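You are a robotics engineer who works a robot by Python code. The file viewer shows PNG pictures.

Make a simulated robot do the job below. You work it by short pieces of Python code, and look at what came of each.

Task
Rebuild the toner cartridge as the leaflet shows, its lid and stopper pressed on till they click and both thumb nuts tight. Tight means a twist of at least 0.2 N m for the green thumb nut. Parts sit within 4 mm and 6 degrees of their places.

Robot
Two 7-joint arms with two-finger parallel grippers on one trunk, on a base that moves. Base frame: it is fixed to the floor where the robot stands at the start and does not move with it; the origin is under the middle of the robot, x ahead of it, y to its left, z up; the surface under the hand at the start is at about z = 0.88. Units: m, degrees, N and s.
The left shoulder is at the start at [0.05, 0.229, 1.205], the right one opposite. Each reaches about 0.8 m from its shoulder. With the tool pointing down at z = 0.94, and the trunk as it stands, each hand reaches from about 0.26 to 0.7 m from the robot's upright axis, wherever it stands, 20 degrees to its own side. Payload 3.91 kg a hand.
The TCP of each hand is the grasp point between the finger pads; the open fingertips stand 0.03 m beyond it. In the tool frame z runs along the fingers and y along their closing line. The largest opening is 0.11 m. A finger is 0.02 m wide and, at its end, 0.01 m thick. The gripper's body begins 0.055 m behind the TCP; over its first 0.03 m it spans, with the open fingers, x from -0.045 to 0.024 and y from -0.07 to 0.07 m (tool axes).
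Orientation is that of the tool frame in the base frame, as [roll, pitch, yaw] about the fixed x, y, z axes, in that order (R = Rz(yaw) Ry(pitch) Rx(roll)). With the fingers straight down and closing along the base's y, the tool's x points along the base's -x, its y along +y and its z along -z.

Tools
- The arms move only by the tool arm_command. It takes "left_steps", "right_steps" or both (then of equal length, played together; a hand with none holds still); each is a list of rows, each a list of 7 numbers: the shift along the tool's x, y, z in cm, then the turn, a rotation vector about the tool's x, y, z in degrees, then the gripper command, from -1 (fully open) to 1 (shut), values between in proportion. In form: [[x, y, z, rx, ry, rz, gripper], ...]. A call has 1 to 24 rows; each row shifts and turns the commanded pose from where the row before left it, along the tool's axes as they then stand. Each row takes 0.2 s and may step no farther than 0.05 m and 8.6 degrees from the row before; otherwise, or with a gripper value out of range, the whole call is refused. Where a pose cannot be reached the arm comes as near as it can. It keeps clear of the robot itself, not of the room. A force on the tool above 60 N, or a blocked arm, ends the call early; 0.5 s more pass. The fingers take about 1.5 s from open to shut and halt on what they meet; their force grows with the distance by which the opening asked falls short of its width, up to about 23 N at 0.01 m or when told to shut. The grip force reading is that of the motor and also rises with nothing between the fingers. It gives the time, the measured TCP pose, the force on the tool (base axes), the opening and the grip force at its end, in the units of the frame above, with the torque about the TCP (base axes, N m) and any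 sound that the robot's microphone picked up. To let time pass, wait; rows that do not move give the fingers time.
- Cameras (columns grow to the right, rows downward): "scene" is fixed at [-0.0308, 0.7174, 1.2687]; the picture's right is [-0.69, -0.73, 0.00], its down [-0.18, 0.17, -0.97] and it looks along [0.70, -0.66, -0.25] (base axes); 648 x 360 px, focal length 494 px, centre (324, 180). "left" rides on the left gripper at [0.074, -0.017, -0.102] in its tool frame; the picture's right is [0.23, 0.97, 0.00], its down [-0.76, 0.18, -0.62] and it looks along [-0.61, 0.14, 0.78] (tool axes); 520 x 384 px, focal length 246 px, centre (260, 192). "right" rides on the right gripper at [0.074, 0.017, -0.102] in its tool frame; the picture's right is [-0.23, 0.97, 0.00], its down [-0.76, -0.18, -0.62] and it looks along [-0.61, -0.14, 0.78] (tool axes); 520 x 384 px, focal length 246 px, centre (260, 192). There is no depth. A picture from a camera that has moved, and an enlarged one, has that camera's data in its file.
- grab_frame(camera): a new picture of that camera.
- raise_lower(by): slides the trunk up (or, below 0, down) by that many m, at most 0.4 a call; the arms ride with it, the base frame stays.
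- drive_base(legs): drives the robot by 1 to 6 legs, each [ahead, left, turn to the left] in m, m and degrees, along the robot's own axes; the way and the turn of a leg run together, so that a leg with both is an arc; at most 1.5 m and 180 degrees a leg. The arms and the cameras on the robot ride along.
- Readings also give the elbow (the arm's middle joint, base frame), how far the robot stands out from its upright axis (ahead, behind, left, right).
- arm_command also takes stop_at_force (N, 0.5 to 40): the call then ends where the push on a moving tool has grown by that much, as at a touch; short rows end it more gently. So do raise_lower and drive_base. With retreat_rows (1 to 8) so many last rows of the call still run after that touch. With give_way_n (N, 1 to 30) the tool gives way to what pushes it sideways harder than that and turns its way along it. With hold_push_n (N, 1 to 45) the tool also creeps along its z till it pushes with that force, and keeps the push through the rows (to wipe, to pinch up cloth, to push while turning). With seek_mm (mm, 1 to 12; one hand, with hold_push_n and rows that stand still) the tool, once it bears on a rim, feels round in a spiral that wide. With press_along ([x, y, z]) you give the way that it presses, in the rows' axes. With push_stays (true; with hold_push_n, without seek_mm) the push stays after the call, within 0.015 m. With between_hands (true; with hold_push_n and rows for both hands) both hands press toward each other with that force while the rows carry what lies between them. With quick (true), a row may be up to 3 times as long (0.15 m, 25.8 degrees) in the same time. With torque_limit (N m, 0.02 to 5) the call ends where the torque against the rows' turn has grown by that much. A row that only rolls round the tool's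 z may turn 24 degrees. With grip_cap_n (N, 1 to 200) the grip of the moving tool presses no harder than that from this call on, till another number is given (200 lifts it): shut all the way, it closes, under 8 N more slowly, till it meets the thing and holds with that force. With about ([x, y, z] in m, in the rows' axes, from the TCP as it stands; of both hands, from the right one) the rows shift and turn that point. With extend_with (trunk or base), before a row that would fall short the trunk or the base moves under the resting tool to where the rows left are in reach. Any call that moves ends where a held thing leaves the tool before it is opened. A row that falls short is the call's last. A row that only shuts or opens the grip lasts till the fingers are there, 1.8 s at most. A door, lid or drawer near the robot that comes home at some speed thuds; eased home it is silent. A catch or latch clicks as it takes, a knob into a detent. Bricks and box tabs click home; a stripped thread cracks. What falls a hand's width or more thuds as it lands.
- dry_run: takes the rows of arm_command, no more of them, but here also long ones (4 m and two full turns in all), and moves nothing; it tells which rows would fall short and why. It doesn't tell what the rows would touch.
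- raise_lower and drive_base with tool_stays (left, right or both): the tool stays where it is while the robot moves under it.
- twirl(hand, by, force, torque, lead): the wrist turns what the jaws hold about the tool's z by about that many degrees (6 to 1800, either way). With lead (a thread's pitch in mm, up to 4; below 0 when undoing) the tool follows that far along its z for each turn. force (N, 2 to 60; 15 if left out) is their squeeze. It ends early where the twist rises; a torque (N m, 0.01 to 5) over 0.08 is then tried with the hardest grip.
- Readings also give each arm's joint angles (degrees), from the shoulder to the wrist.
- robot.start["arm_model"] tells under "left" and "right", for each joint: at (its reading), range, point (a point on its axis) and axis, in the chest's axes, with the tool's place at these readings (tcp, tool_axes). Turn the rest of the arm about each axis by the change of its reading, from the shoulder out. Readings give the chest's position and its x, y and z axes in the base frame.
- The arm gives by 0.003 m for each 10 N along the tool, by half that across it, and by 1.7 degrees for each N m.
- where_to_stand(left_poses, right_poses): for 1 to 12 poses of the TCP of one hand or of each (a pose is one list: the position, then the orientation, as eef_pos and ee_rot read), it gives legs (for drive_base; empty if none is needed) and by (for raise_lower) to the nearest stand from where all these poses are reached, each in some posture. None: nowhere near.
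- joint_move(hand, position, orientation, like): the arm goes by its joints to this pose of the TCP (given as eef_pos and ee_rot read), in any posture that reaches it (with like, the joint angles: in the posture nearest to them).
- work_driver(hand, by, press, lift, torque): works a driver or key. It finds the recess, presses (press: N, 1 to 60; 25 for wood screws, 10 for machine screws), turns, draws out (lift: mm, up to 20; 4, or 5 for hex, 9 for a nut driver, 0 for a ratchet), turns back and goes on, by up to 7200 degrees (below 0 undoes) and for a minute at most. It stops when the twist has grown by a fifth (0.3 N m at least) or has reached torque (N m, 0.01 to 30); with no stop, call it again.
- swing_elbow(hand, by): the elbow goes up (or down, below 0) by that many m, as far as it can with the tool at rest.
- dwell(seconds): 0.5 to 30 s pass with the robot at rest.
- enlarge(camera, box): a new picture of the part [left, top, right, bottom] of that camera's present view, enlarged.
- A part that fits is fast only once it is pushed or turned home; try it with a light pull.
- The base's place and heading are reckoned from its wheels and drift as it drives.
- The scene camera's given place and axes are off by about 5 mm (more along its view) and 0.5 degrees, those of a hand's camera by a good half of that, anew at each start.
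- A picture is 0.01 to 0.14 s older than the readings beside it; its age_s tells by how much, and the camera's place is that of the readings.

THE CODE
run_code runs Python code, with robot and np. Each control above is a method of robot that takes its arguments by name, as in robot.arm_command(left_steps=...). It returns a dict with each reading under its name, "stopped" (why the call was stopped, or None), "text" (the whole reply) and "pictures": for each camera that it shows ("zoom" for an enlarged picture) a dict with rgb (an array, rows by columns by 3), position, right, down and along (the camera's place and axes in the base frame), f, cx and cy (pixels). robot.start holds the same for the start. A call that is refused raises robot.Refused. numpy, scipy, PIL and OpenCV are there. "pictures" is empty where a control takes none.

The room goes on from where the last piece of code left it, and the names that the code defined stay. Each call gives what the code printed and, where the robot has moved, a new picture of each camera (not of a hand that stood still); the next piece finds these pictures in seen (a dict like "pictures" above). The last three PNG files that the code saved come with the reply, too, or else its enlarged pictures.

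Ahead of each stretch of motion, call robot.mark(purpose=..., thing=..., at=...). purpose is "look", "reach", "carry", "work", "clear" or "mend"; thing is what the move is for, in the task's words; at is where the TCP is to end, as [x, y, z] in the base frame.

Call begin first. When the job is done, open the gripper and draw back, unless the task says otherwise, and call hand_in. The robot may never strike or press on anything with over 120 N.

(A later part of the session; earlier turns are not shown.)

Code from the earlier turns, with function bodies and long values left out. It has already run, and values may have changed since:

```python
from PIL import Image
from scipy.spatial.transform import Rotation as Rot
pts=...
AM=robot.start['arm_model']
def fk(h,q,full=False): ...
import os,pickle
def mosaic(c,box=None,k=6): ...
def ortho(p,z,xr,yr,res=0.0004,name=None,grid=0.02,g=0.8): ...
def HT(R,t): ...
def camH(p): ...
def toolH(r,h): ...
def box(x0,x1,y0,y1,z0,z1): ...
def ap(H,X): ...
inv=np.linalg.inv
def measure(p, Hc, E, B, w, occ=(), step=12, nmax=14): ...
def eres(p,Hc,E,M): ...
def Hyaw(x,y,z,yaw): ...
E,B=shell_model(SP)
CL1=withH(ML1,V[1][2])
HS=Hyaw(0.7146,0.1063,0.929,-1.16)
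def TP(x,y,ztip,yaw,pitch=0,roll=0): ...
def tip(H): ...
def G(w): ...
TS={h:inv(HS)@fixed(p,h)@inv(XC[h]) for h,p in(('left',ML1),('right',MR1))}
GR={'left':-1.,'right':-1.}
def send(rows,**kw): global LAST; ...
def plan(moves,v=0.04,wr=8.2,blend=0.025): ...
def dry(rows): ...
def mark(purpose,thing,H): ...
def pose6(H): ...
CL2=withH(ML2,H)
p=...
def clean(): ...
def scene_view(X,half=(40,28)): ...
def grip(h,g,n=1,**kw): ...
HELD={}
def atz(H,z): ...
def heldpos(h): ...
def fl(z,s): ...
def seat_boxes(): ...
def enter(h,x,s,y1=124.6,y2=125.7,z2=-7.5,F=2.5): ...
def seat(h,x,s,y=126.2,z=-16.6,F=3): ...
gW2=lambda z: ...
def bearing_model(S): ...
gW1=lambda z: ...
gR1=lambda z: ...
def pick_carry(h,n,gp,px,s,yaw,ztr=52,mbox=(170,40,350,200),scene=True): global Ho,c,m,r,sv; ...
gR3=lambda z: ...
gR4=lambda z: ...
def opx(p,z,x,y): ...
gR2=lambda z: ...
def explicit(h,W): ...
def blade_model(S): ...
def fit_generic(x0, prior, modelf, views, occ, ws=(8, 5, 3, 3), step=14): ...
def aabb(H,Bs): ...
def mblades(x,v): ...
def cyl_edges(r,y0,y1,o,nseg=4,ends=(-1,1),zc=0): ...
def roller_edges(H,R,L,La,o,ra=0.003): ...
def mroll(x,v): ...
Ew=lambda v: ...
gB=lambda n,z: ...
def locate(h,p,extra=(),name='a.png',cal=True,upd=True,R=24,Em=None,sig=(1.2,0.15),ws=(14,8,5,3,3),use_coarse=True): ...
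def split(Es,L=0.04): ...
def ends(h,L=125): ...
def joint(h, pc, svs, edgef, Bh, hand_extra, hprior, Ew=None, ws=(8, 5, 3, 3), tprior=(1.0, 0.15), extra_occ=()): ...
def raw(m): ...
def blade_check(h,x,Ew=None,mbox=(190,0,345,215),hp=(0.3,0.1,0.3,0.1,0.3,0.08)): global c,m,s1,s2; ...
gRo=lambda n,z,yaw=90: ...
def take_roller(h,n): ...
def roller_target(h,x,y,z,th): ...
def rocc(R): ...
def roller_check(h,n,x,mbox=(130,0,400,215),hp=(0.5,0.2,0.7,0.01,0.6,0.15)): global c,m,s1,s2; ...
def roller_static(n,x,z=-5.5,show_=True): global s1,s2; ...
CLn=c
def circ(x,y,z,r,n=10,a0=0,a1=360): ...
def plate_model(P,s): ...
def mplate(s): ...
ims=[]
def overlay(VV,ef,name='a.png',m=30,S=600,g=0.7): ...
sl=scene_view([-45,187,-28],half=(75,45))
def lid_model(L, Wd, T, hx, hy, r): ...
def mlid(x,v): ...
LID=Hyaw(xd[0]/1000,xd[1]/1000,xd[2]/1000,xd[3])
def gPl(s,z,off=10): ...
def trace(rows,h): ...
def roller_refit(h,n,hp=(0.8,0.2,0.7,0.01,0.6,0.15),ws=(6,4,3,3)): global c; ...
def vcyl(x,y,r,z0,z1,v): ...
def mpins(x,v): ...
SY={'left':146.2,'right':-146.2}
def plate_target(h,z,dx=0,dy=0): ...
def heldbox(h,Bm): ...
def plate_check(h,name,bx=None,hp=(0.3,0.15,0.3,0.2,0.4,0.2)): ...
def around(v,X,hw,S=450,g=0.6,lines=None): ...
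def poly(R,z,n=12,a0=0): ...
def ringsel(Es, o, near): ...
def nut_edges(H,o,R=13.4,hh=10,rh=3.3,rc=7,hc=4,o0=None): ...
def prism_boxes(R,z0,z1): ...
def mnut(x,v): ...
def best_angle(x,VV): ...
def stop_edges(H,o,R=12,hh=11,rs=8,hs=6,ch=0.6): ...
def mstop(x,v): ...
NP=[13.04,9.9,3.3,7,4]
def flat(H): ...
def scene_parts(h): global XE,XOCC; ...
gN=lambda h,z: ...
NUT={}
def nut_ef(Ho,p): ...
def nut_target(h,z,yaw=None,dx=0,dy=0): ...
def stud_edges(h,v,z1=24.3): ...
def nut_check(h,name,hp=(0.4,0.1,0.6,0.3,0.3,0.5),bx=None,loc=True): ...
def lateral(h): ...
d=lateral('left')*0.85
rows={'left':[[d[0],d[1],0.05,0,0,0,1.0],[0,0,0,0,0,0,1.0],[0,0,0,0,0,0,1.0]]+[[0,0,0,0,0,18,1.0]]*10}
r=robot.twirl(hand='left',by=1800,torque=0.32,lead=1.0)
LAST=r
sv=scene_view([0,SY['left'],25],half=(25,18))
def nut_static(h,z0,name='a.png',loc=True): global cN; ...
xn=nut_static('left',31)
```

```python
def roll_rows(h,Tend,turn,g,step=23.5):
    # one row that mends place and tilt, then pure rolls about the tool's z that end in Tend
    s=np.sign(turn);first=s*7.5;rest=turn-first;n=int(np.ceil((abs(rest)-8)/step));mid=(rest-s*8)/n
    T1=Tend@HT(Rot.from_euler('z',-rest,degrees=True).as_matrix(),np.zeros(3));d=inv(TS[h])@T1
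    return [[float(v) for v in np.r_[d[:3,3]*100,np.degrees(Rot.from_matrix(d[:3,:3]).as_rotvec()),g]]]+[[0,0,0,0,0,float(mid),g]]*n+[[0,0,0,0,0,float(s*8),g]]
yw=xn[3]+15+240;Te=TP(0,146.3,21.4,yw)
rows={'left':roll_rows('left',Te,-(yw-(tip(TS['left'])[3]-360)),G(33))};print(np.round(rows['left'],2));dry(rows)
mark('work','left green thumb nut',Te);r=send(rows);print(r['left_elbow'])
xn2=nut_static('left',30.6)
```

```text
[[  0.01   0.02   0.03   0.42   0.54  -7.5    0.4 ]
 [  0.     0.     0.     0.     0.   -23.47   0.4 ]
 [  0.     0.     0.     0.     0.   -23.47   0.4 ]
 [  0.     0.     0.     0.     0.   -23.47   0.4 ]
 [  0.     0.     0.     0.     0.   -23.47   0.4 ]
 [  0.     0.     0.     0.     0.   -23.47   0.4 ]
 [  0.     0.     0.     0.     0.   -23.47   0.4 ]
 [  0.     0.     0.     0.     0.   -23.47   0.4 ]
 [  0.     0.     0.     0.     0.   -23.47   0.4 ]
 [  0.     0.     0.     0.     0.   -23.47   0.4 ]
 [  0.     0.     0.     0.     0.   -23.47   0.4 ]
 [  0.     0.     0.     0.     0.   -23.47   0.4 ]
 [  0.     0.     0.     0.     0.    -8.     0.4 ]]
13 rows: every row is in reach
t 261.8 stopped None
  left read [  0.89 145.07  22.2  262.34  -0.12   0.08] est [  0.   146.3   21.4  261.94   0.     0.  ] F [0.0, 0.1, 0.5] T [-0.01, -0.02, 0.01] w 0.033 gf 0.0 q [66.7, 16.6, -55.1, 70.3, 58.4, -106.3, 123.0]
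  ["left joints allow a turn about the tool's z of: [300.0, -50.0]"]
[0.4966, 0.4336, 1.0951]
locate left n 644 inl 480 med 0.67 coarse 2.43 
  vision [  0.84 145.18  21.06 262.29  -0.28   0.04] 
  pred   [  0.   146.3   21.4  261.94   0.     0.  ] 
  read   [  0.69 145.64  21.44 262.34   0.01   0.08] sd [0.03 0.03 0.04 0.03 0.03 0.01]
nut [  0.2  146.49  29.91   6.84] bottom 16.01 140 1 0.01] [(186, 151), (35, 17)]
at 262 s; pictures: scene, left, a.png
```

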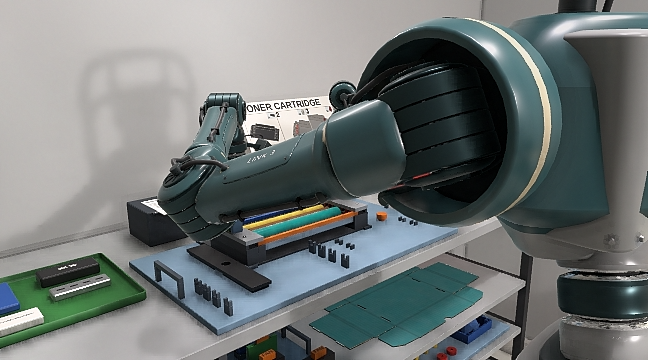

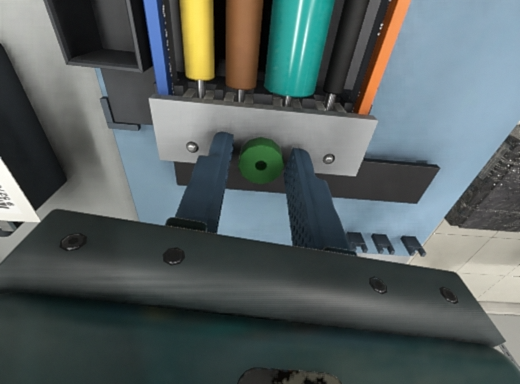

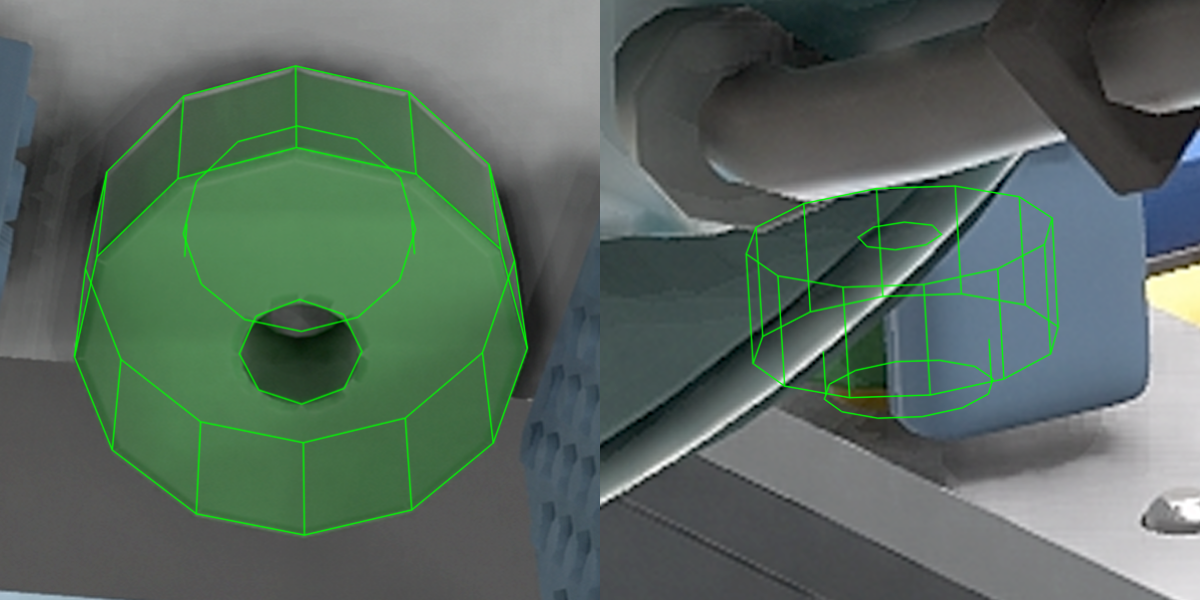

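```python
print(np.array(AM['left']['range']).T)
Te=TP(0.1,146.25,21.2,261.9);d=inv(TS['left'])@Te
row=[float(v) for v in np.r_[d[:3,3]*100,np.degrees(Rot.from_matrix(d[:3,:3]).as_rotvec()),G(29)]]
r=send({'left':[row,[0,0,0,0,0,0,G(29)],[0,0,0,0,0,0,1.0]]})
turn=[8,16]+[20]*8+[16,12]+[8]*10
rows={'left':[[0,0,a/360*0.1,0,0,a,1.0] if a<=8 else [0,0,0,0,0,a,1.0] for a in turn]};print(sum(turn));dry(rows)
```

```text
[[ -66.  -23. -147.    2. -164. -115. -172.]
 [ 170.  147.  147.  144.  164.  115.  172.]]
t 262.9 stopped None
  left read [ -0.56 146.03  22.1  261.74   0.48  -0.42] est [  0.1  146.25  21.2  261.9    0.     0.  ] F [-0.3, -1.7, 0.0] T [-0.05, -0.08, -0.04] w 0.0249 gf 22.9 q [66.3, 17.3, -54.8, 71.5, 58.4, -105.9, 122.7]
  ["left joints allow a turn about the tool's z of: [300.0, -50.0]"]
292
22 rows: every row is in reach
at 263 s; pictures: scene, left
```

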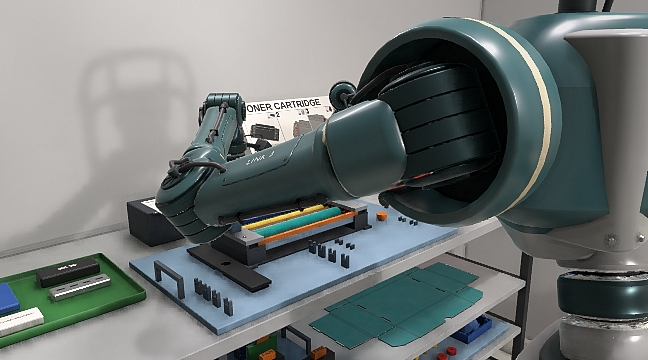

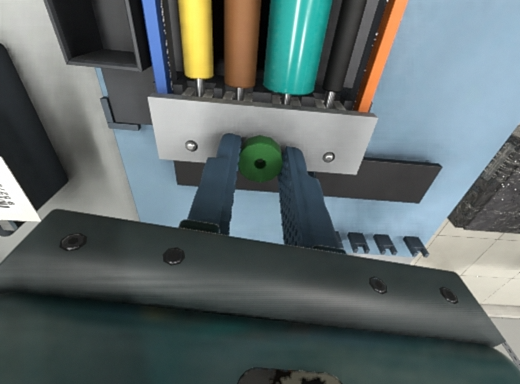

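```python
turn=[8,16]+[20]*7+[16,12,8]+[4]*12
rows={'left':[[0,0,0.012 if a<=8 and i<12 else 0.002*(a<=8),0,0,a,1.0] for i,a in enumerate(turn)]};print(sum(turn))
mark('work','left green thumb nut',atz(TS['left'],20.7))
r=send(rows,torque_limit=0.11)
```

```text
248
t 265.7 stopped stopped in row 12 (left hand): the torque grew by the amount asked; the commanded pose is now the measured one
  left read [ -0.56 147.3   21.9   81.14  -0.28   0.12] est [  0.1  146.25  20.72  13.9    0.     0.  ] F [0.7, 0.8, 0.4] T [-0.04, 0.05, -0.06] w 0.025 gf 23.3 q [75.2, 21.5, -71.8, 71.1, 72.7, -96.8, -53.8]
  ["left joints allow a turn about the tool's z of: [120.0, -240.0]", 'stopped in row 12 (left hand): the torque grew by the amount asked; the commanded pose is now the measured one']
at 266 s; pictures: scene, left
```

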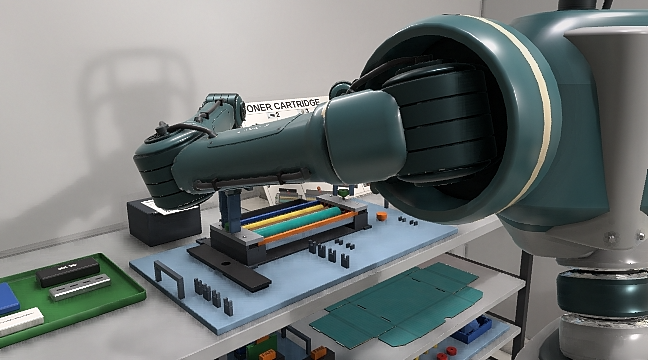

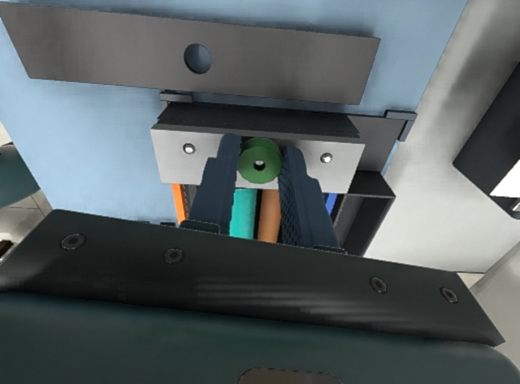

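```python
TS['left']=inv(HS)@toolH(r,'left')
r=send({'left':[[0,0,0,0,0,2.5,1.0]]*24},torque_limit=0.3)
print(r['text'])
```

```text
t 271.8 stopped stopped in row 16 (left hand): the torque grew by the amount asked; the commanded pose is now the measured one
  left read [ -0.63 146.7   21.7   43.64  -0.2    0.03] est [ -0.56 147.3   21.9   21.14  -0.24  -0.18] F [-0.4, 0.6, 0.7] T [-0.07, -0.03, -0.11] w 0.0233 gf 22.9 q [76.2, 21.6, -73.6, 71.1, 74.1, -96.0, -90.9]
  ["left joints allow a turn about the tool's z of: [80.0, -270.0]", 'stopped in row 16 (left hand): the torque grew by the amount asked; the commanded pose is now the measured one']
t: 271.8
left_eef_pos: [0.7199, 0.2528, 0.9775]
left_ee_rot: [179.8, 0.0, 42.5]
left_ft_force: [-0.4, 0.6, 0.7]
left_ft_torque: [-0.07, -0.03, -0.11]
left_grip_width: 0.0233
left_gripper_force: 22.9
left_joint angles: [76.2, 21.6, -73.6, 71.1, 74.1, -96.0, -90.9]
left_elbow: [0.499, 0.4539, 1.1427]
right_eef_pos: [0.714, -0.0392, 0.9861]
right_ee_rot: [-179.9, -0.1, 134.0]
right_ft_force: [-0.6, -0.2, -0.3]
right_ft_torque: [0.03, 0.01, 0.01]
right_grip_width: 0.0251
right_gripper_force: 23.2
right_joint angles: [86.4, 30.5, -89.6, 75.6, -92.5, 87.9, -88.8]
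right_elbow: [0.4897, -0.2369, 1.1886]
left joints allow a turn about the tool's z of: [80.0, -270.0]
trunk travel left (down, up): [-0.426, 0.077]
robot x, y, heading: [0.16, 0.1294, 0.4]
stands out: [0.622, 0.295, 0.396, 0.432]
chest position: [0.1616, 0.1295, 1.2059]
chest axes: [[1.0, 0.0027, 0.0], [-0.0027, 1.0, 0.0], [0.0, 0.0, 1.0]]
stopped in row 16 (left hand): the torque grew by the amount asked; the commanded pose is now the measured one
at 272 s; pictures: scene, left
```

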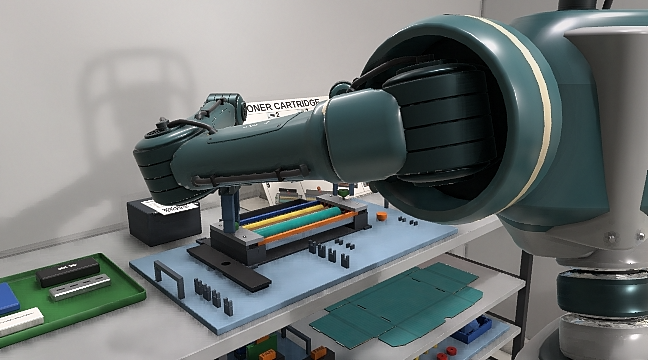

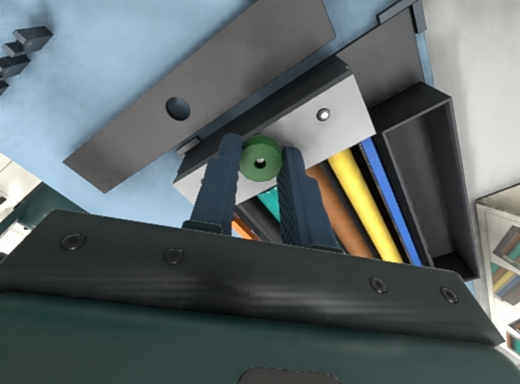

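```python
TS['left']=inv(HS)@toolH(r,'left')
xn3=nut_static('left',30)
print('expected angle if it followed all the way',(6.9-(261.8-tip(TS['left'])[3]))%30)
Image.fromarray(around(cN,[0,146.2,26],28,S=900)).save('b.png')
```

```text
locate left n 534 inl 468 med 0.46 coarse 2.18 
  vision [ -0.27 146.61  21.46  43.67  -0.27  -0.2 ] 
  pred   [ -0.63 146.7   21.7   43.64  -0.2    0.03] 
  read   [ -0.96 146.55  20.3   43.64  -0.2   -0.04] sd [0.05 0.05 0.05 0.03 0.04 0.01]
nut [ -0.28 146.43  30.33  21.56] bottom 16.43 144 1 0.01] [(129, 117), (37, 26)]
expected angle if it followed all the way 28.77000000000001
at 272 s; pictures: a.png, b.png
```

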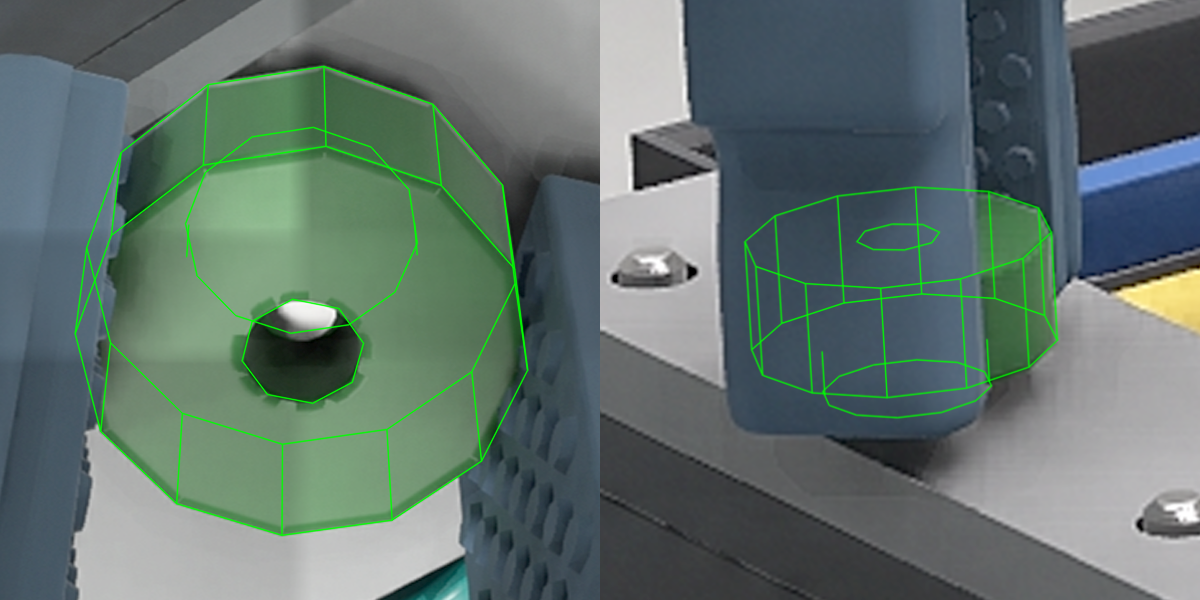

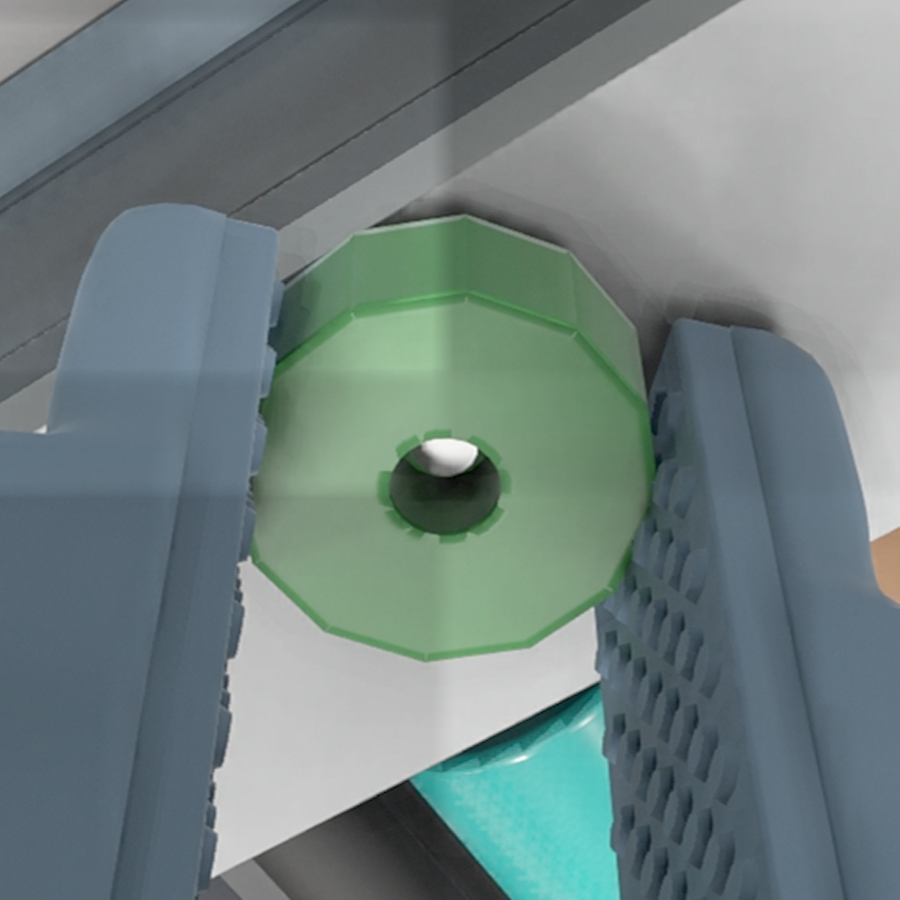

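```python
mark('work','left green thumb nut',TS['left'])
for k in range(5):
    r=robot.arm_command(left_steps=[[0,0,0,0,0,2,1.0]]*(4 if k==0 else 2));LAST=r
    print(tip(inv(HS)@toolH(r,'left'))[3],r['left_ft_torque'],r['left_ft_force'],r['left_grip_width'],r['stopped'],[l for l in r['text'].split('\n') if 'sound' in l or 'heard' in l])
    if r['left_ft_torque'][2]>0.3:break
TS['left']=inv(HS)@toolH(r,'left');xn4=nut_static('left',30)
```

```text
36.84 [0.03, -0.04, 0.36] [0.0, -1.2, 0.4] 0.0233 None []
locate left n 552 inl 484 med 0.52 coarse 2.32 
  vision [ -0.24 146.56  21.3   36.82  -0.21  -0.14] 
  pred   [ -0.54 146.8   21.7   36.84  -0.2    0.03] 
  read   [ -0.57 146.68  20.99  36.77  -0.18  -0.04] sd [0.05 0.05 0.05 0.04 0.04 0.01]
nut [ -0.29 146.33  30.16  15.1 ] bottom 16.26 139 1 0.01] [(127, 117), (40, 21)]
at 273 s; pictures: scene, left, a.png
```

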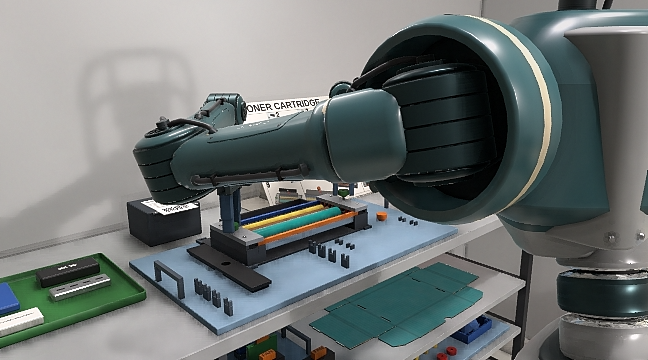

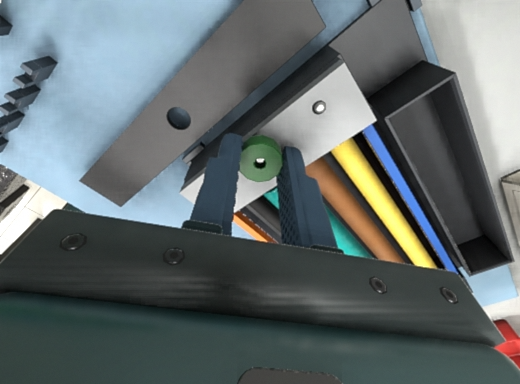

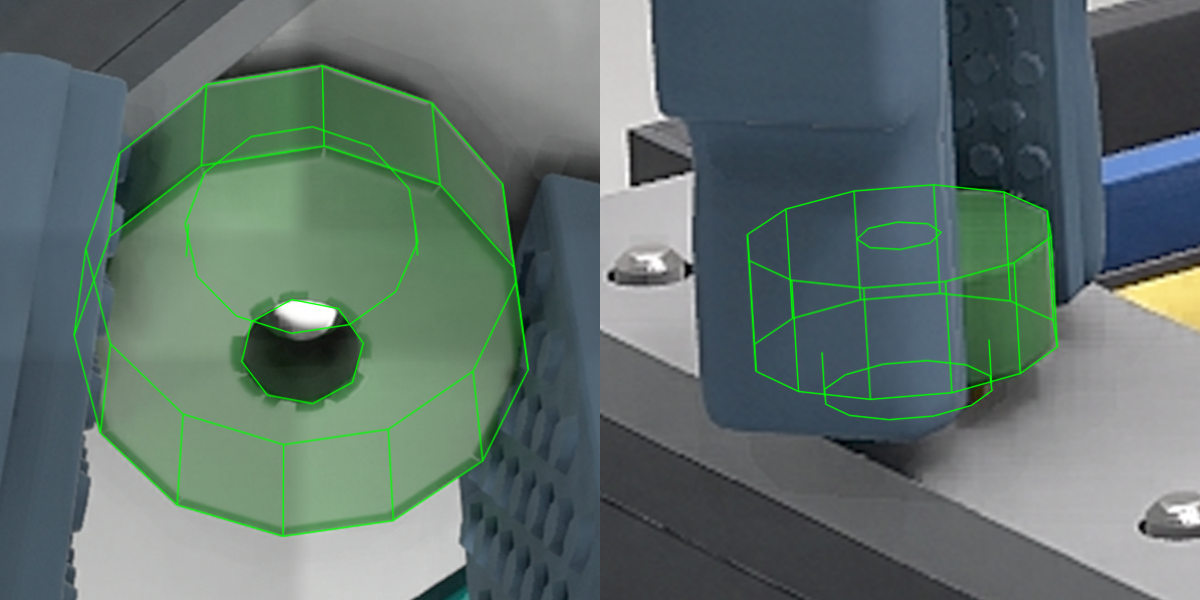

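```python
NUT['left']=Hyaw(0,0.1462,0.030,15.1)
P=[TP(88,42,10,90),TP(88,0,10,90),TP(-54,-215.6,-28,135),TP(88,0,25,135)]
print(pose6(P[0]))
for sel in([0,1],[0,1,2,3]):
    print(robot.where_to_stand(left_poses=[list(map(float,pose6(P[i]))) for i in sel])['text'])
p,A,pts=fk('left',np.array(LAST['left_joint angles']),True);print(np.round(pts,3),p)
ortho(cN,-0.027,(-0.11,-0.02),(0.13,0.22),0.0001,'a.png',grid=0.01,g=0.55)
ims=[ortho(v,-0.028,(-0.10,-0.04),(0.135,0.185),0.0001,'t.png',grid=0.01,g=0.55) for v in(CL1,CL2,CLn)]
ims=[]
for v in(CL1,CL2,CLn):
    ortho(v,-0.028,(-0.10,-0.04),(0.135,0.185),0.0001,'b.png',grid=0.01,g=0.55);ims.append(np.array(Image.open('b.png')))
Image.fromarray(np.hstack(ims)).save('b.png');import os;os.remove('t.png')
```

```text
([0.8064858289743226, 0.14626726915609395, 0.9658075722665647], [179.97858669410456, -0.01432356358609032, 88.8574264966476])
Traceback (most recent call last):
  File "code146", line 6, in <module>
    print(robot.where_to_stand(left_poses=[list(map(float,pose6(P[i]))) for i in sel])['text'])
                                           ~~~~^^^^^^^^^^^^^^^^^^^^^^^^
TypeError: float() argument must be a string or a real number, not 'list'
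at 273 s; pictures: none, as the robot has not moved
```

```python
p6=lambda H:[float(x) for x in pose6(H)[0]+pose6(H)[1]]
for sel in([0,1],[0,1,2,3]):
    print(robot.where_to_stand(left_poses=[p6(P[i]) for i in sel])['text'])
p,A,pts=fk('left',np.array(LAST['left_joint angles']),True);print(np.round(pts,3),p)
ims=[]
for v in(CL1,CL2,CLn):
    ortho(v,-0.028,(-0.10,-0.04),(0.135,0.185),0.0001,'b.png',grid=0.01,g=0.55);ims.append(np.array(Image.open('b.png')))
Image.fromarray(np.hstack(ims)).save('b.png')
Image.fromarray(around(sl,[-65,160,-28],25,S=700)).save('a.png')
```

```text
legs: [[0.0, -0.15, 0.0], [0.0, 0.0, -30.0]]
by: 0.0
legs: [[0.0, -0.15, 0.0], [0.0, 0.0, -30.0]]
by: 0.0
[[ 0.05   0.165  0.   ]
 [ 0.05   0.229  0.   ]
 [ 0.134  0.263 -0.02 ]
 [ 0.338  0.325 -0.064]
 [ 0.418  0.268 -0.059]
 [ 0.557  0.12  -0.038]
 [ 0.557  0.12  -0.093]] [ 0.5577  0.1202 -0.2278]
at 273 s; pictures: scene, b.png, a.png
```

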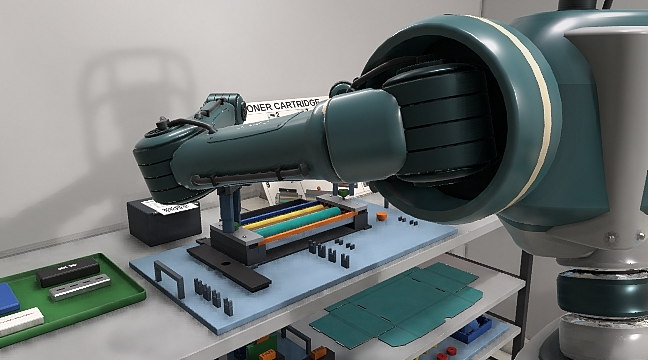

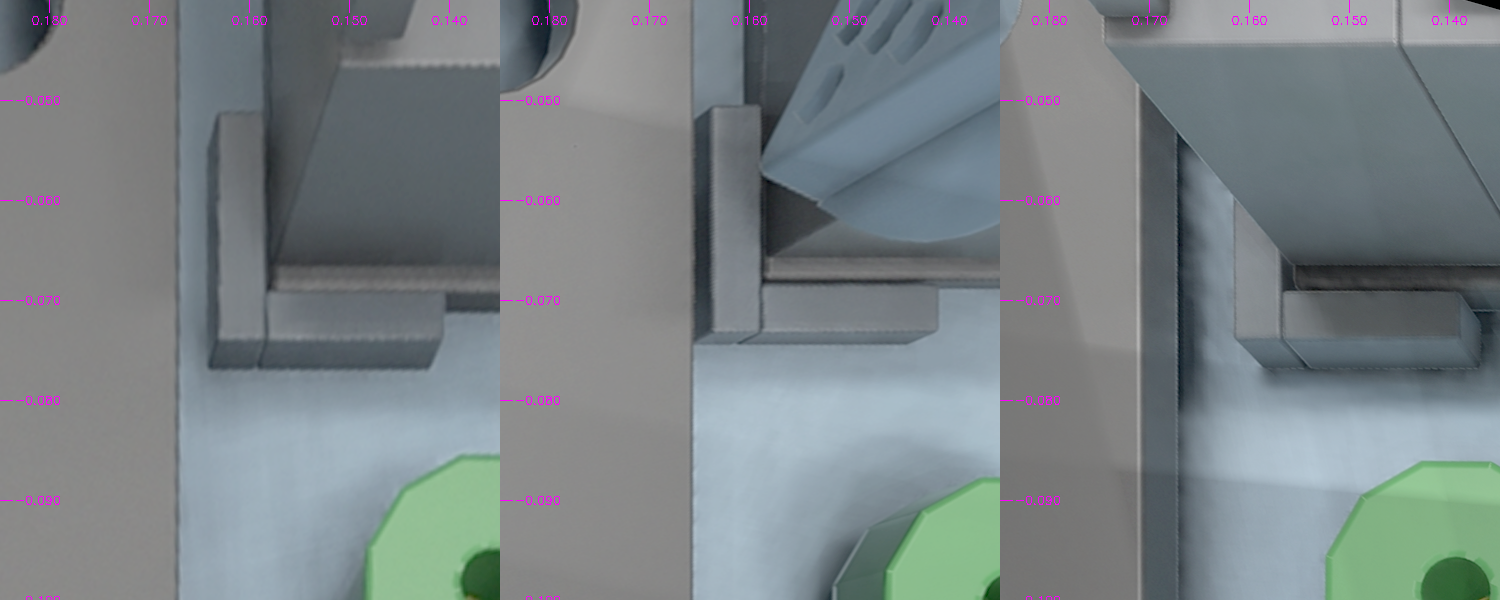

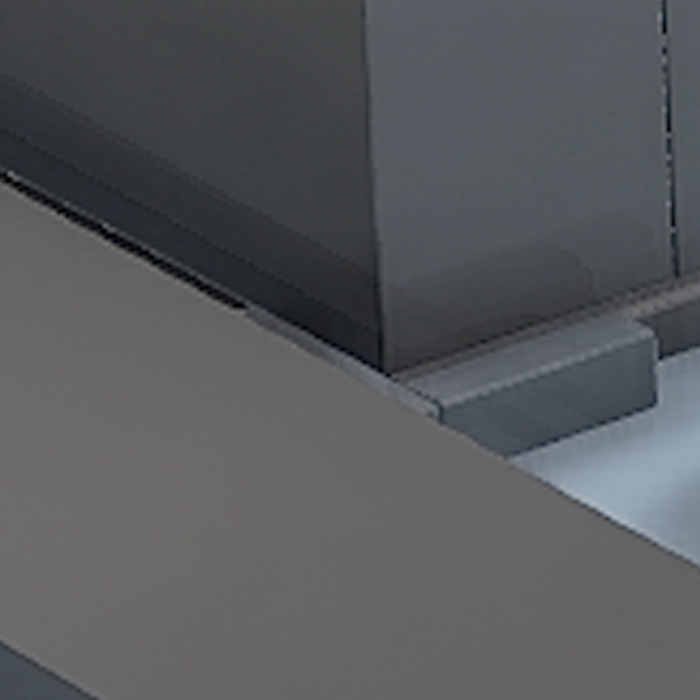

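```python
mark('clear','left green thumb nut',atz(TS['left'],45))
r=grip('left',G(34))
xn5=nut_static('left',30);NUT['left']=Hyaw(0,0.1462,0.030,xn5[3])
gLid=lambda z:TP(-84,LID[1,3]*1000,z,180)
hl=gLid(-13);T=TS['left']
W=[atz(T,46),TP(-42,167,47,108),TP(-84,187.8,44,178),hl]
rows=plan({'left':(W,lambda u,H:G(34) if u<0.15 else G(47))},v=0.035,wr=8.4,blend=0.012);trace(rows,'left');dry(rows)
```

```text
t 273.3 stopped None
  left read [ -0.56 146.81  21.7   36.24   0.    -0.07] est [ -0.24 146.56  21.3   36.82  -0.21  -0.14] F [0.7, -0.5, 0.2] T [-0.04, 0.01, -0.01] w 0.0343 gf 0.0 q [76.4, 21.6, -73.9, 70.9, 74.4, -95.9, -98.4]
  ["left joints allow a turn about the tool's z of: [70.0, -280.0]"]
locate left n 531 inl 453 med 0.58 coarse 1.98 
  vision [ -0.27 146.51  21.3   36.2   -0.22  -0.11] 
  pred   [ -0.24 146.56  21.3   36.82  -0.21  -0.14] 
  read   [ -0.8  146.35  20.36  36.23  -0.03  -0.02] sd [0.05 0.05 0.05 0.04 0.04 0.01]
nut [ -0.32 146.39  30.17  14.66] bottom 16.27 158 1 0.01] [(203, 175), (52, 37)]
[ -0.69 146.72  38.85  36.93  -0.21  -0.11]  0.38
[ -5.05 148.87  44.87  44.44  -0.2   -0.09]  0.38
[ -9.85 151.23  46.19  52.69  -0.18  -0.07]  0.15
[-14.65 153.59  46.34  60.95  -0.16  -0.04]  0.15
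[-19.45 155.95  46.46  69.21  -0.14  -0.03]  0.15
[-24.25 158.31  46.57  77.47  -0.11  -0.01]  0.15
[-29.05 160.66  46.69  85.73  -0.08  -0.  ]  0.15
[-33.86 163.02  46.79  93.99  -0.05   0.  ]  0.15
[-38.7  165.39  46.8  102.25  -0.03   0.  ]  0.15
[-43.57 167.79  46.7  110.51  -0.01   0.  ]  0.15
[-48.47 170.21  46.5  118.77  -0.     0.  ]  0.15
[-53.41 172.65  46.18 127.02   0.     0.  ]  0.15
[-58.37 175.11  45.83 135.28   0.     0.  ]  0.15
[-63.33 177.56  45.48 143.54   0.     0.  ]  0.15
[-68.28 180.02  45.12 151.8    0.     0.  ]  0.15
[-73.24 182.47  44.77 160.06   0.     0.  ]  0.15
[-78.17 184.92  43.58 168.32   0.     0.  ]  0.15
[-83.02 187.32  38.18 176.58   0.     0.  ]  0.15
[-84.   187.81   5.31 179.36   0.     0.  ]  0.15
[-84.   187.82 -13.   180.     0.     0.  ]  0.15
20 rows: every row is in reach
at 273 s; pictures: scene, left, a.png
```

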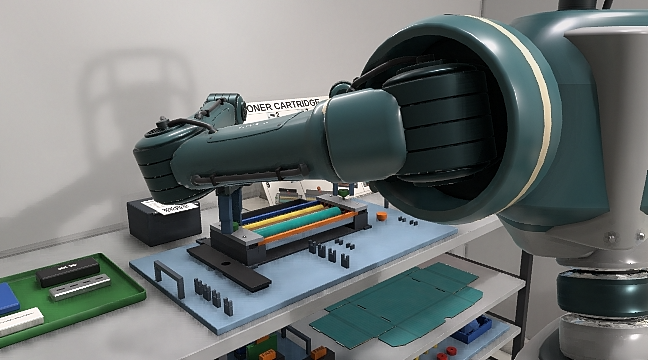

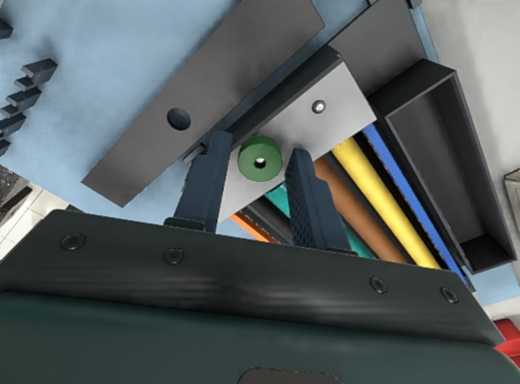

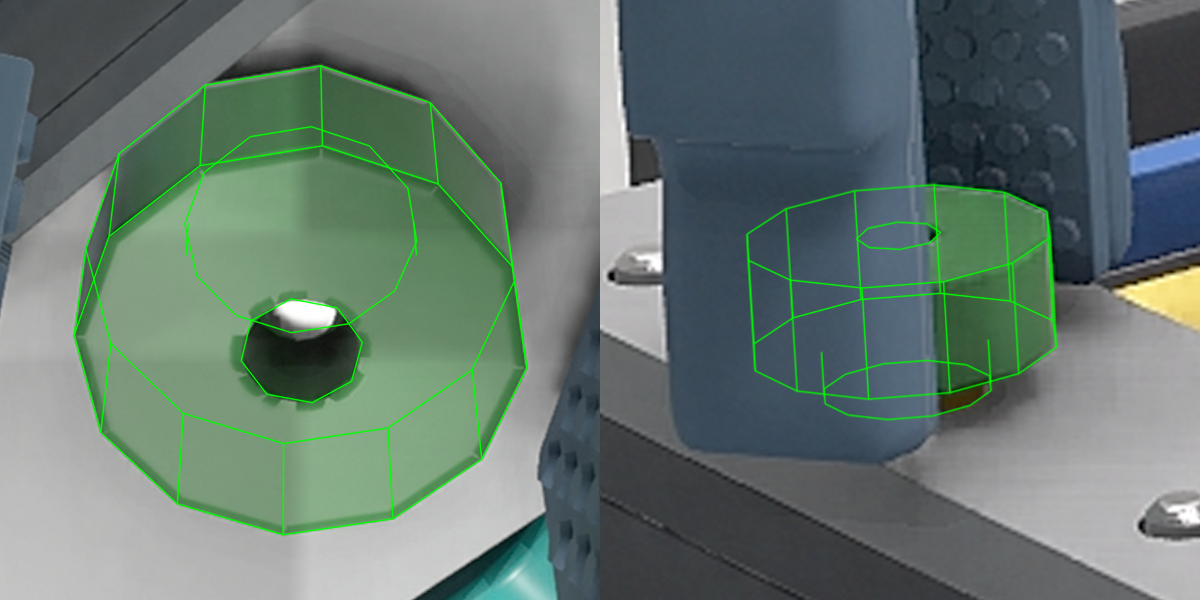

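```python
mark('reach','lid',hl);r=send(rows);print(r['left_elbow'],r['right_ft_force'])
nut_check('right','b.png',hp=(0.15,0.1,0.2,0.3,0.3,0.5))
```

```text
t 277.7 stopped None
  left read [-84.53 186.81 -13.58 180.04   0.01  -0.02] est [-84.   187.82 -13.   180.     0.     0.  ] F [0.2, 0.4, 0.5] T [0.0, -0.03, 0.03] w 0.0471 gf 0.0 q [66.2, 36.6, -70.7, 96.5, 71.7, -96.5, 54.4]
  ["left joints allow a turn about the tool's z of: [230.0, -120.0]"]
[0.453, 0.5302, 1.1042] [0.0, 1.0, 0.0]
locate right n 612 inl 487 med 0.59 coarse 2.3 
  vision [  -0.06 -145.45   29.24  135.      0.27   -0.09] 
  pred   [   0.11 -145.7    28.94  135.13    0.24   -0.04] 
  read   [  -0.3  -145.25   29.53  135.18    0.11   -0.17] sd [0.05 0.04 0.05 0.03 0.05 0.01]
joint tool [  -0.05 -145.46   29.23  135.      0.27   -0.1 ] read [  -0.3  -145.25   29.53  135.18    0.11   -0.17] 
 held dv [-0.04 -0.01  0.05 -0.14 -0.15 -0.01] in shell [  -0.51 -145.07   39.03   -0.3     0.03   -0.43] inl [(633, 507), (101, 82), (31, 15)]
 nut bottom [  -0.52 -145.14   25.03] in tool [  0.62  -0.1   20.2  179.82   0.24 135.43]
at 278 s; pictures: scene, left, b.png
```

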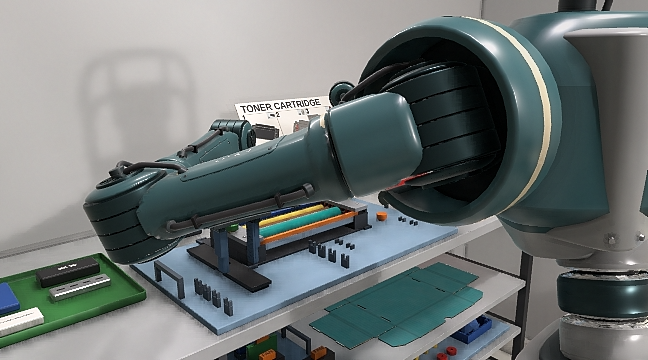

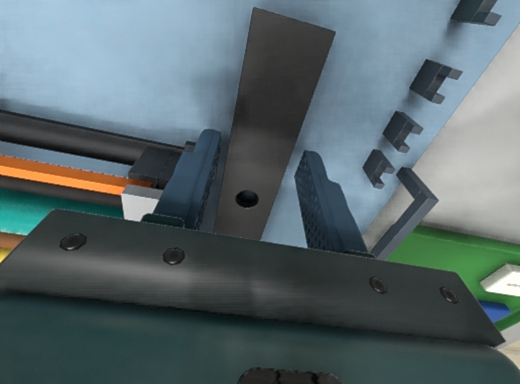

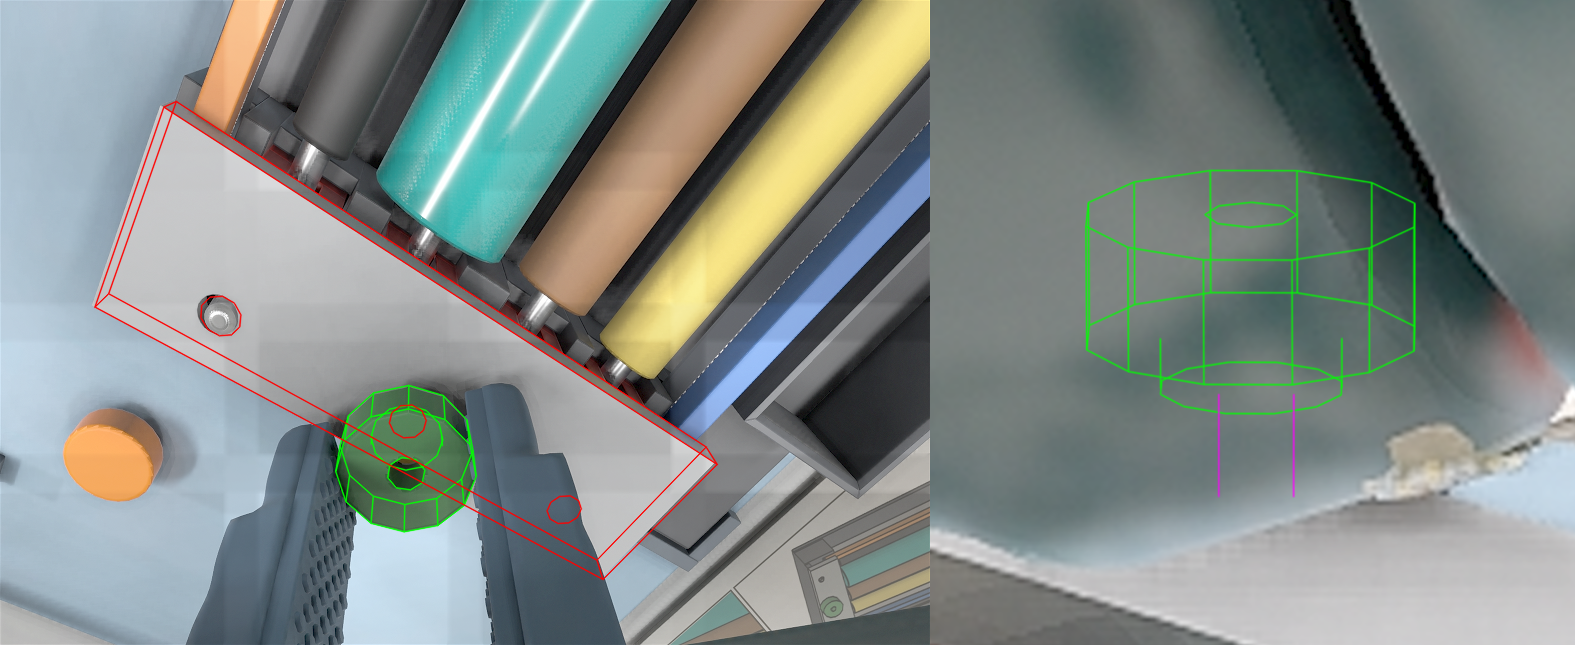

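```python
d=lateral('right')*0.8;print(d)
rows={'right':[[d[0],d[1],0.05,0,0,0,1.0],[0,0,0,0,0,0,1.0],[0,0,0,0,0,0,1.0],[0,0,0,0,0,10,1.0]]+[[0,0,0,0,0,19,1.0]]*10+[[0,0,0,0,0,10,1.0]]}
mark('work','right green thumb nut',atz(TS['right'],23.5))
r=send(rows,hold_push_n=5,torque_limit=0.15)
def nut_hand(h,z0,name='a.png',quiet=True):
    global cN
    import io,contextlib
    scene_parts(h);m=mosaic(h,[90,0,430,215]);w=LAST[h+'_grip_width']
    with contextlib.redirect_stdout(io.StringIO()) as f:
        c=locate(h,m,extra=[box(-14,14,-14,14,15,36)],name=None);cN=c;best=None
        for a in(0,10,20):
            x=fit_generic([0,SY[h],z0,a]+NP,[.2,.2,2,8,.01,.01,.01,.01,.01],mnut,[(c,(h,w))],B,ws=(14,8,5,3),step=5)
            Em,Bm=mnut(x,c);M=measure(c,camH(c),Em,Bm,3,[],step=5);sc=int((abs(eres(c,camH(c),Em,M))<1).sum())
            if best is None or sc>best[0]:best=(sc,x)
    x=best[1];print(f.getvalue().split('\n')[0],'| tool',tip(TS[h]),'| nut',x[:4].round(2),best[0])
    if name: overlay([c],lambda v:mnut(x,v)[0],name=name,S=600,m=40)
    clean();return x
xr1=nut_hand('right',33.7)
print('held says',heldpos('right'))
```

```text
[-0.0892 -0.0304 -0.    ]
t 281.2 stopped None
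  right read [   0.98 -146.08   25.77  285.14    0.08    0.09] est [   0.36 -146.3    28.73  285.     -0.29   -0.04] F [-0.6, 2.4, 5.4] T [0.03, 0.02, -0.01] w 0.0251 gf 22.7 q [82.2, 30.4, -83.6, 75.7, -97.0, 90.6, 121.0]
  ["right joints allow a turn about the tool's z of: [50.0, -290.0]"]
locate right n 250 inl 214 med 0.44 coarse 2.91  | tool [  -0.13 -145.88   23.98  285.19    0.05    0.22] | nut [   0.1  -146.27   33.53   29.93] 166
held says [   0.1339 -146.4867   33.7797]
at 281 s; pictures: scene, right, a.png
```

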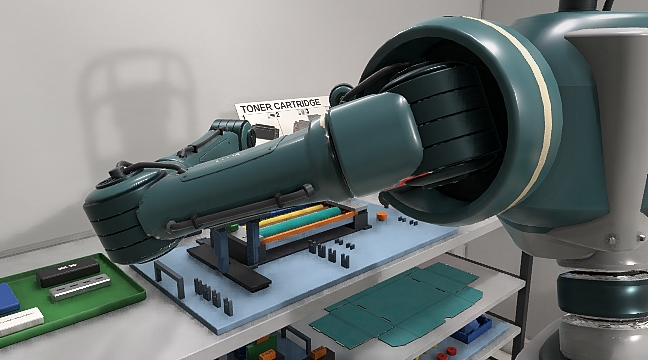

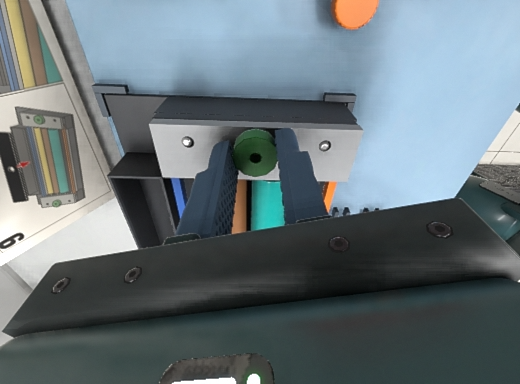

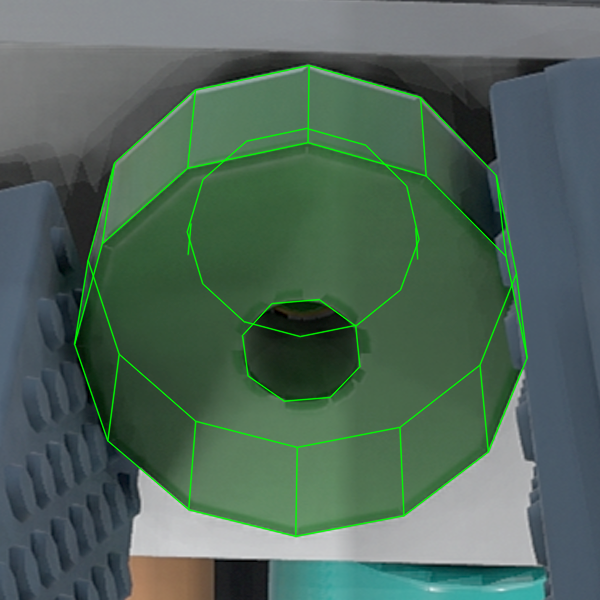

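```python
def spin(a,g,dz=0,dxy=(0,0)):
    s=np.sign(a);n=int(np.ceil((abs(a)-16)/23.6));mid=(a-s*16)/n
    return [[float(dxy[0]),float(dxy[1]),dz/20,0,0,float(s*8),g]]+[[0,0,0,0,0,float(mid),g]]*n+[[0,0,dz/20,0,0,float(s*8),g]]
def stroke(h,back,fwd,lead=True,dzb=0,dxy=(0,0),tl=0.13):
    r=send({h:[[0,0,0,0,0,0,G(33)]]+spin(-back,G(33),dzb,dxy)+[[0,0,0,0,0,0,G(33)],[0,0,0,0,0,0,1.0]]})
    F=np.array(r[h+'_ft_force']);assert not r['stopped'] and r[h+'_grip_width']>0.0225 and np.linalg.norm(F)<12
    return send({h:spin(fwd,1.0,fwd/360 if lead else 0)},torque_limit=tl)
HELD['right']=None
mark('work','right green thumb nut',atz(TS['right'],21))
r=stroke('right',240,255,lead=True,dzb=-1.0)
xr1=nut_hand('right',32.9)
```

```text
t 284.9 stopped None
  right read [   1.22 -145.57   24.67  165.34   -0.28   -0.12] est [  -0.13 -145.88   24.98  165.19   -0.21   -0.06] F [1.8, 1.7, -0.1] T [0.09, -0.01, 0.01] w 0.0241 gf 23.3 q [84.7, 30.6, -87.8, 75.4, -94.1, 88.2, -119.3]
  ["right joints allow a turn about the tool's z of: [290.0, -50.0]"]
t 287.9 stopped None
  right read [   0.36 -144.15   23.17  269.84    0.08    0.39] est [  -0.13 -145.88   24.27  270.19   -0.01    0.22] F [1.7, 3.1, 2.1] T [0.12, 0.06, 0.0] w 0.0238 gf 23.7 q [82.1, 30.5, -83.4, 75.8, -97.1, 90.5, 136.2]
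  ["right joints allow a turn about the tool's z of: [30.0, -300.0]"]
locate right n 251 inl 204 med 0.29 coarse 3.55  | tool [   0.65 -145.82   21.79  269.83    0.06    0.56] | nut [   0.73 -146.32   32.8    12.72] 159
at 288 s; pictures: scene, right, a.png
```

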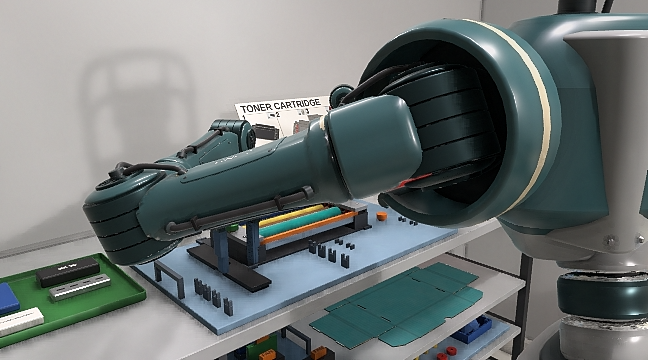

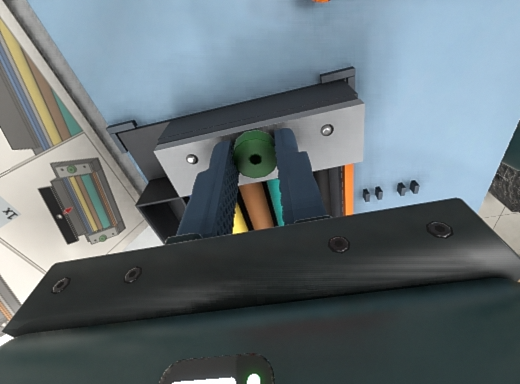

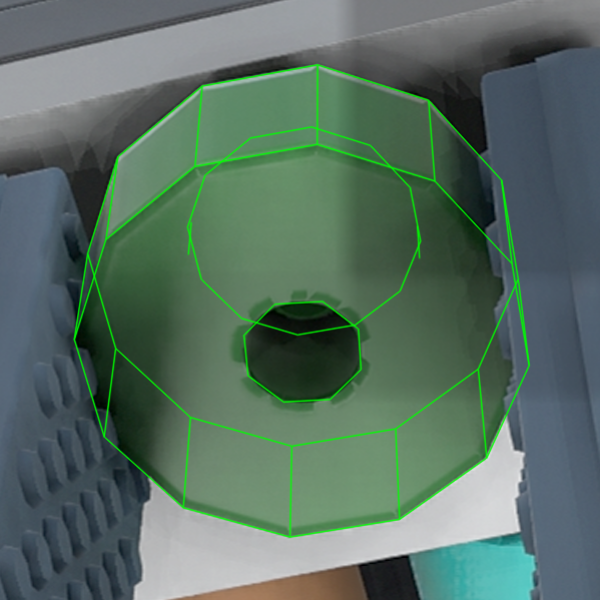

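```python
def ease_xy(h):
    F=np.array(LAST[h+'_ft_force'],float);F[2]=0
    if np.linalg.norm(F)<1.5:return(0,0)
    return (toolH(LAST,h)[:3,:3].T@F*0.013)[:2]
for k,(b,dzb) in enumerate(((268,-1.3),(270,0),(270,0))):
    r=stroke('right',b,270,dzb=dzb,dxy=ease_xy('right'))
    if r['stopped']:break
if r['stopped']:TS['right']=inv(HS)@toolH(r,'right')
xr2=nut_hand('right',30.6)
```

```text
t 292.3 stopped None
  right read [   0.07 -144.91   24.57  177.94   -0.08   -0.12] est [   0.86 -145.43   23.1   177.83   -0.56    0.04] F [-0.6, 0.3, -0.4] T [0.04, -0.03, 0.01] w 0.0242 gf 23.2 q [85.2, 30.5, -88.9, 75.4, -93.6, 87.7, -131.8]
  ["right joints allow a turn about the tool's z of: [300.0, -40.0]"]
t 295.3 stopped None
  right read [  -0.33 -145.31   22.97  267.94   -0.32    0.08] est [   0.86 -145.42   22.35  267.83    0.04    0.56] F [0.9, 0.1, 0.4] T [0.04, -0.01, 0.01] w 0.0238 gf 23.2 q [81.1, 30.2, -82.0, 75.4, -98.1, 91.5, 137.8]
  ["right joints allow a turn about the tool's z of: [30.0, -310.0]"]
t 299.2 stopped None
  right read [   0.34 -145.65   22.77  178.34   -0.39   -0.02] est [   0.86 -145.42   22.35  177.83   -0.56    0.04] F [-0.4, 1.3, 0.0] T [0.04, -0.03, 0.05] w 0.0238 gf 22.4 q [85.3, 30.7, -88.3, 75.5, -93.5, 88.0, -132.3]
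  ["right joints allow a turn about the tool's z of: [300.0, -40.0]"]
t 302.2 stopped None
  right read [   0.84 -146.09   21.37  267.84   -0.02    0.08] est [   0.86 -145.41   21.6   267.83    0.04    0.56] F [-0.9, 0.2, 1.7] T [0.03, -0.05, 0.04] w 0.0233 gf 23.0 q [81.3, 30.3, -82.6, 75.4, -97.9, 90.8, 137.9]
  ["right joints allow a turn about the tool's z of: [30.0, -310.0]"]
t 306.2 stopped None
  right read [   0.94 -146.09   21.67  178.14   -0.08   -0.22] est [   0.86 -145.41   21.6   177.83   -0.56    0.04] F [-0.9, -0.9, 0.4] T [0.02, -0.04, 0.0] w 0.0233 gf 22.6 q [84.5, 30.4, -87.9, 75.3, -94.2, 88.2, -131.9]
  ["right joints allow a turn about the tool's z of: [300.0, -40.0]"]
t 309.2 stopped None
  right read [   0.79 -145.99   20.97  268.14   -0.12    0.08] est [   0.86 -145.4    20.85  267.83    0.04    0.56] F [0.5, 0.3, -0.3] T [0.0, -0.04, 0.02] w 0.0234 gf 22.7 q [80.7, 30.2, -82.1, 75.5, -98.6, 91.0, 137.8]
  ["right joints allow a turn about the tool's z of: [30.0, -310.0]"]
locate right n 225 inl 191 med 0.31 coarse 3.76  | tool [   0.67 -146.57   20.71  268.17   -0.07    0.3 ] | nut [   0.77 -146.29   30.53    8.  ] 149
at 309 s; pictures: scene, a.png
```

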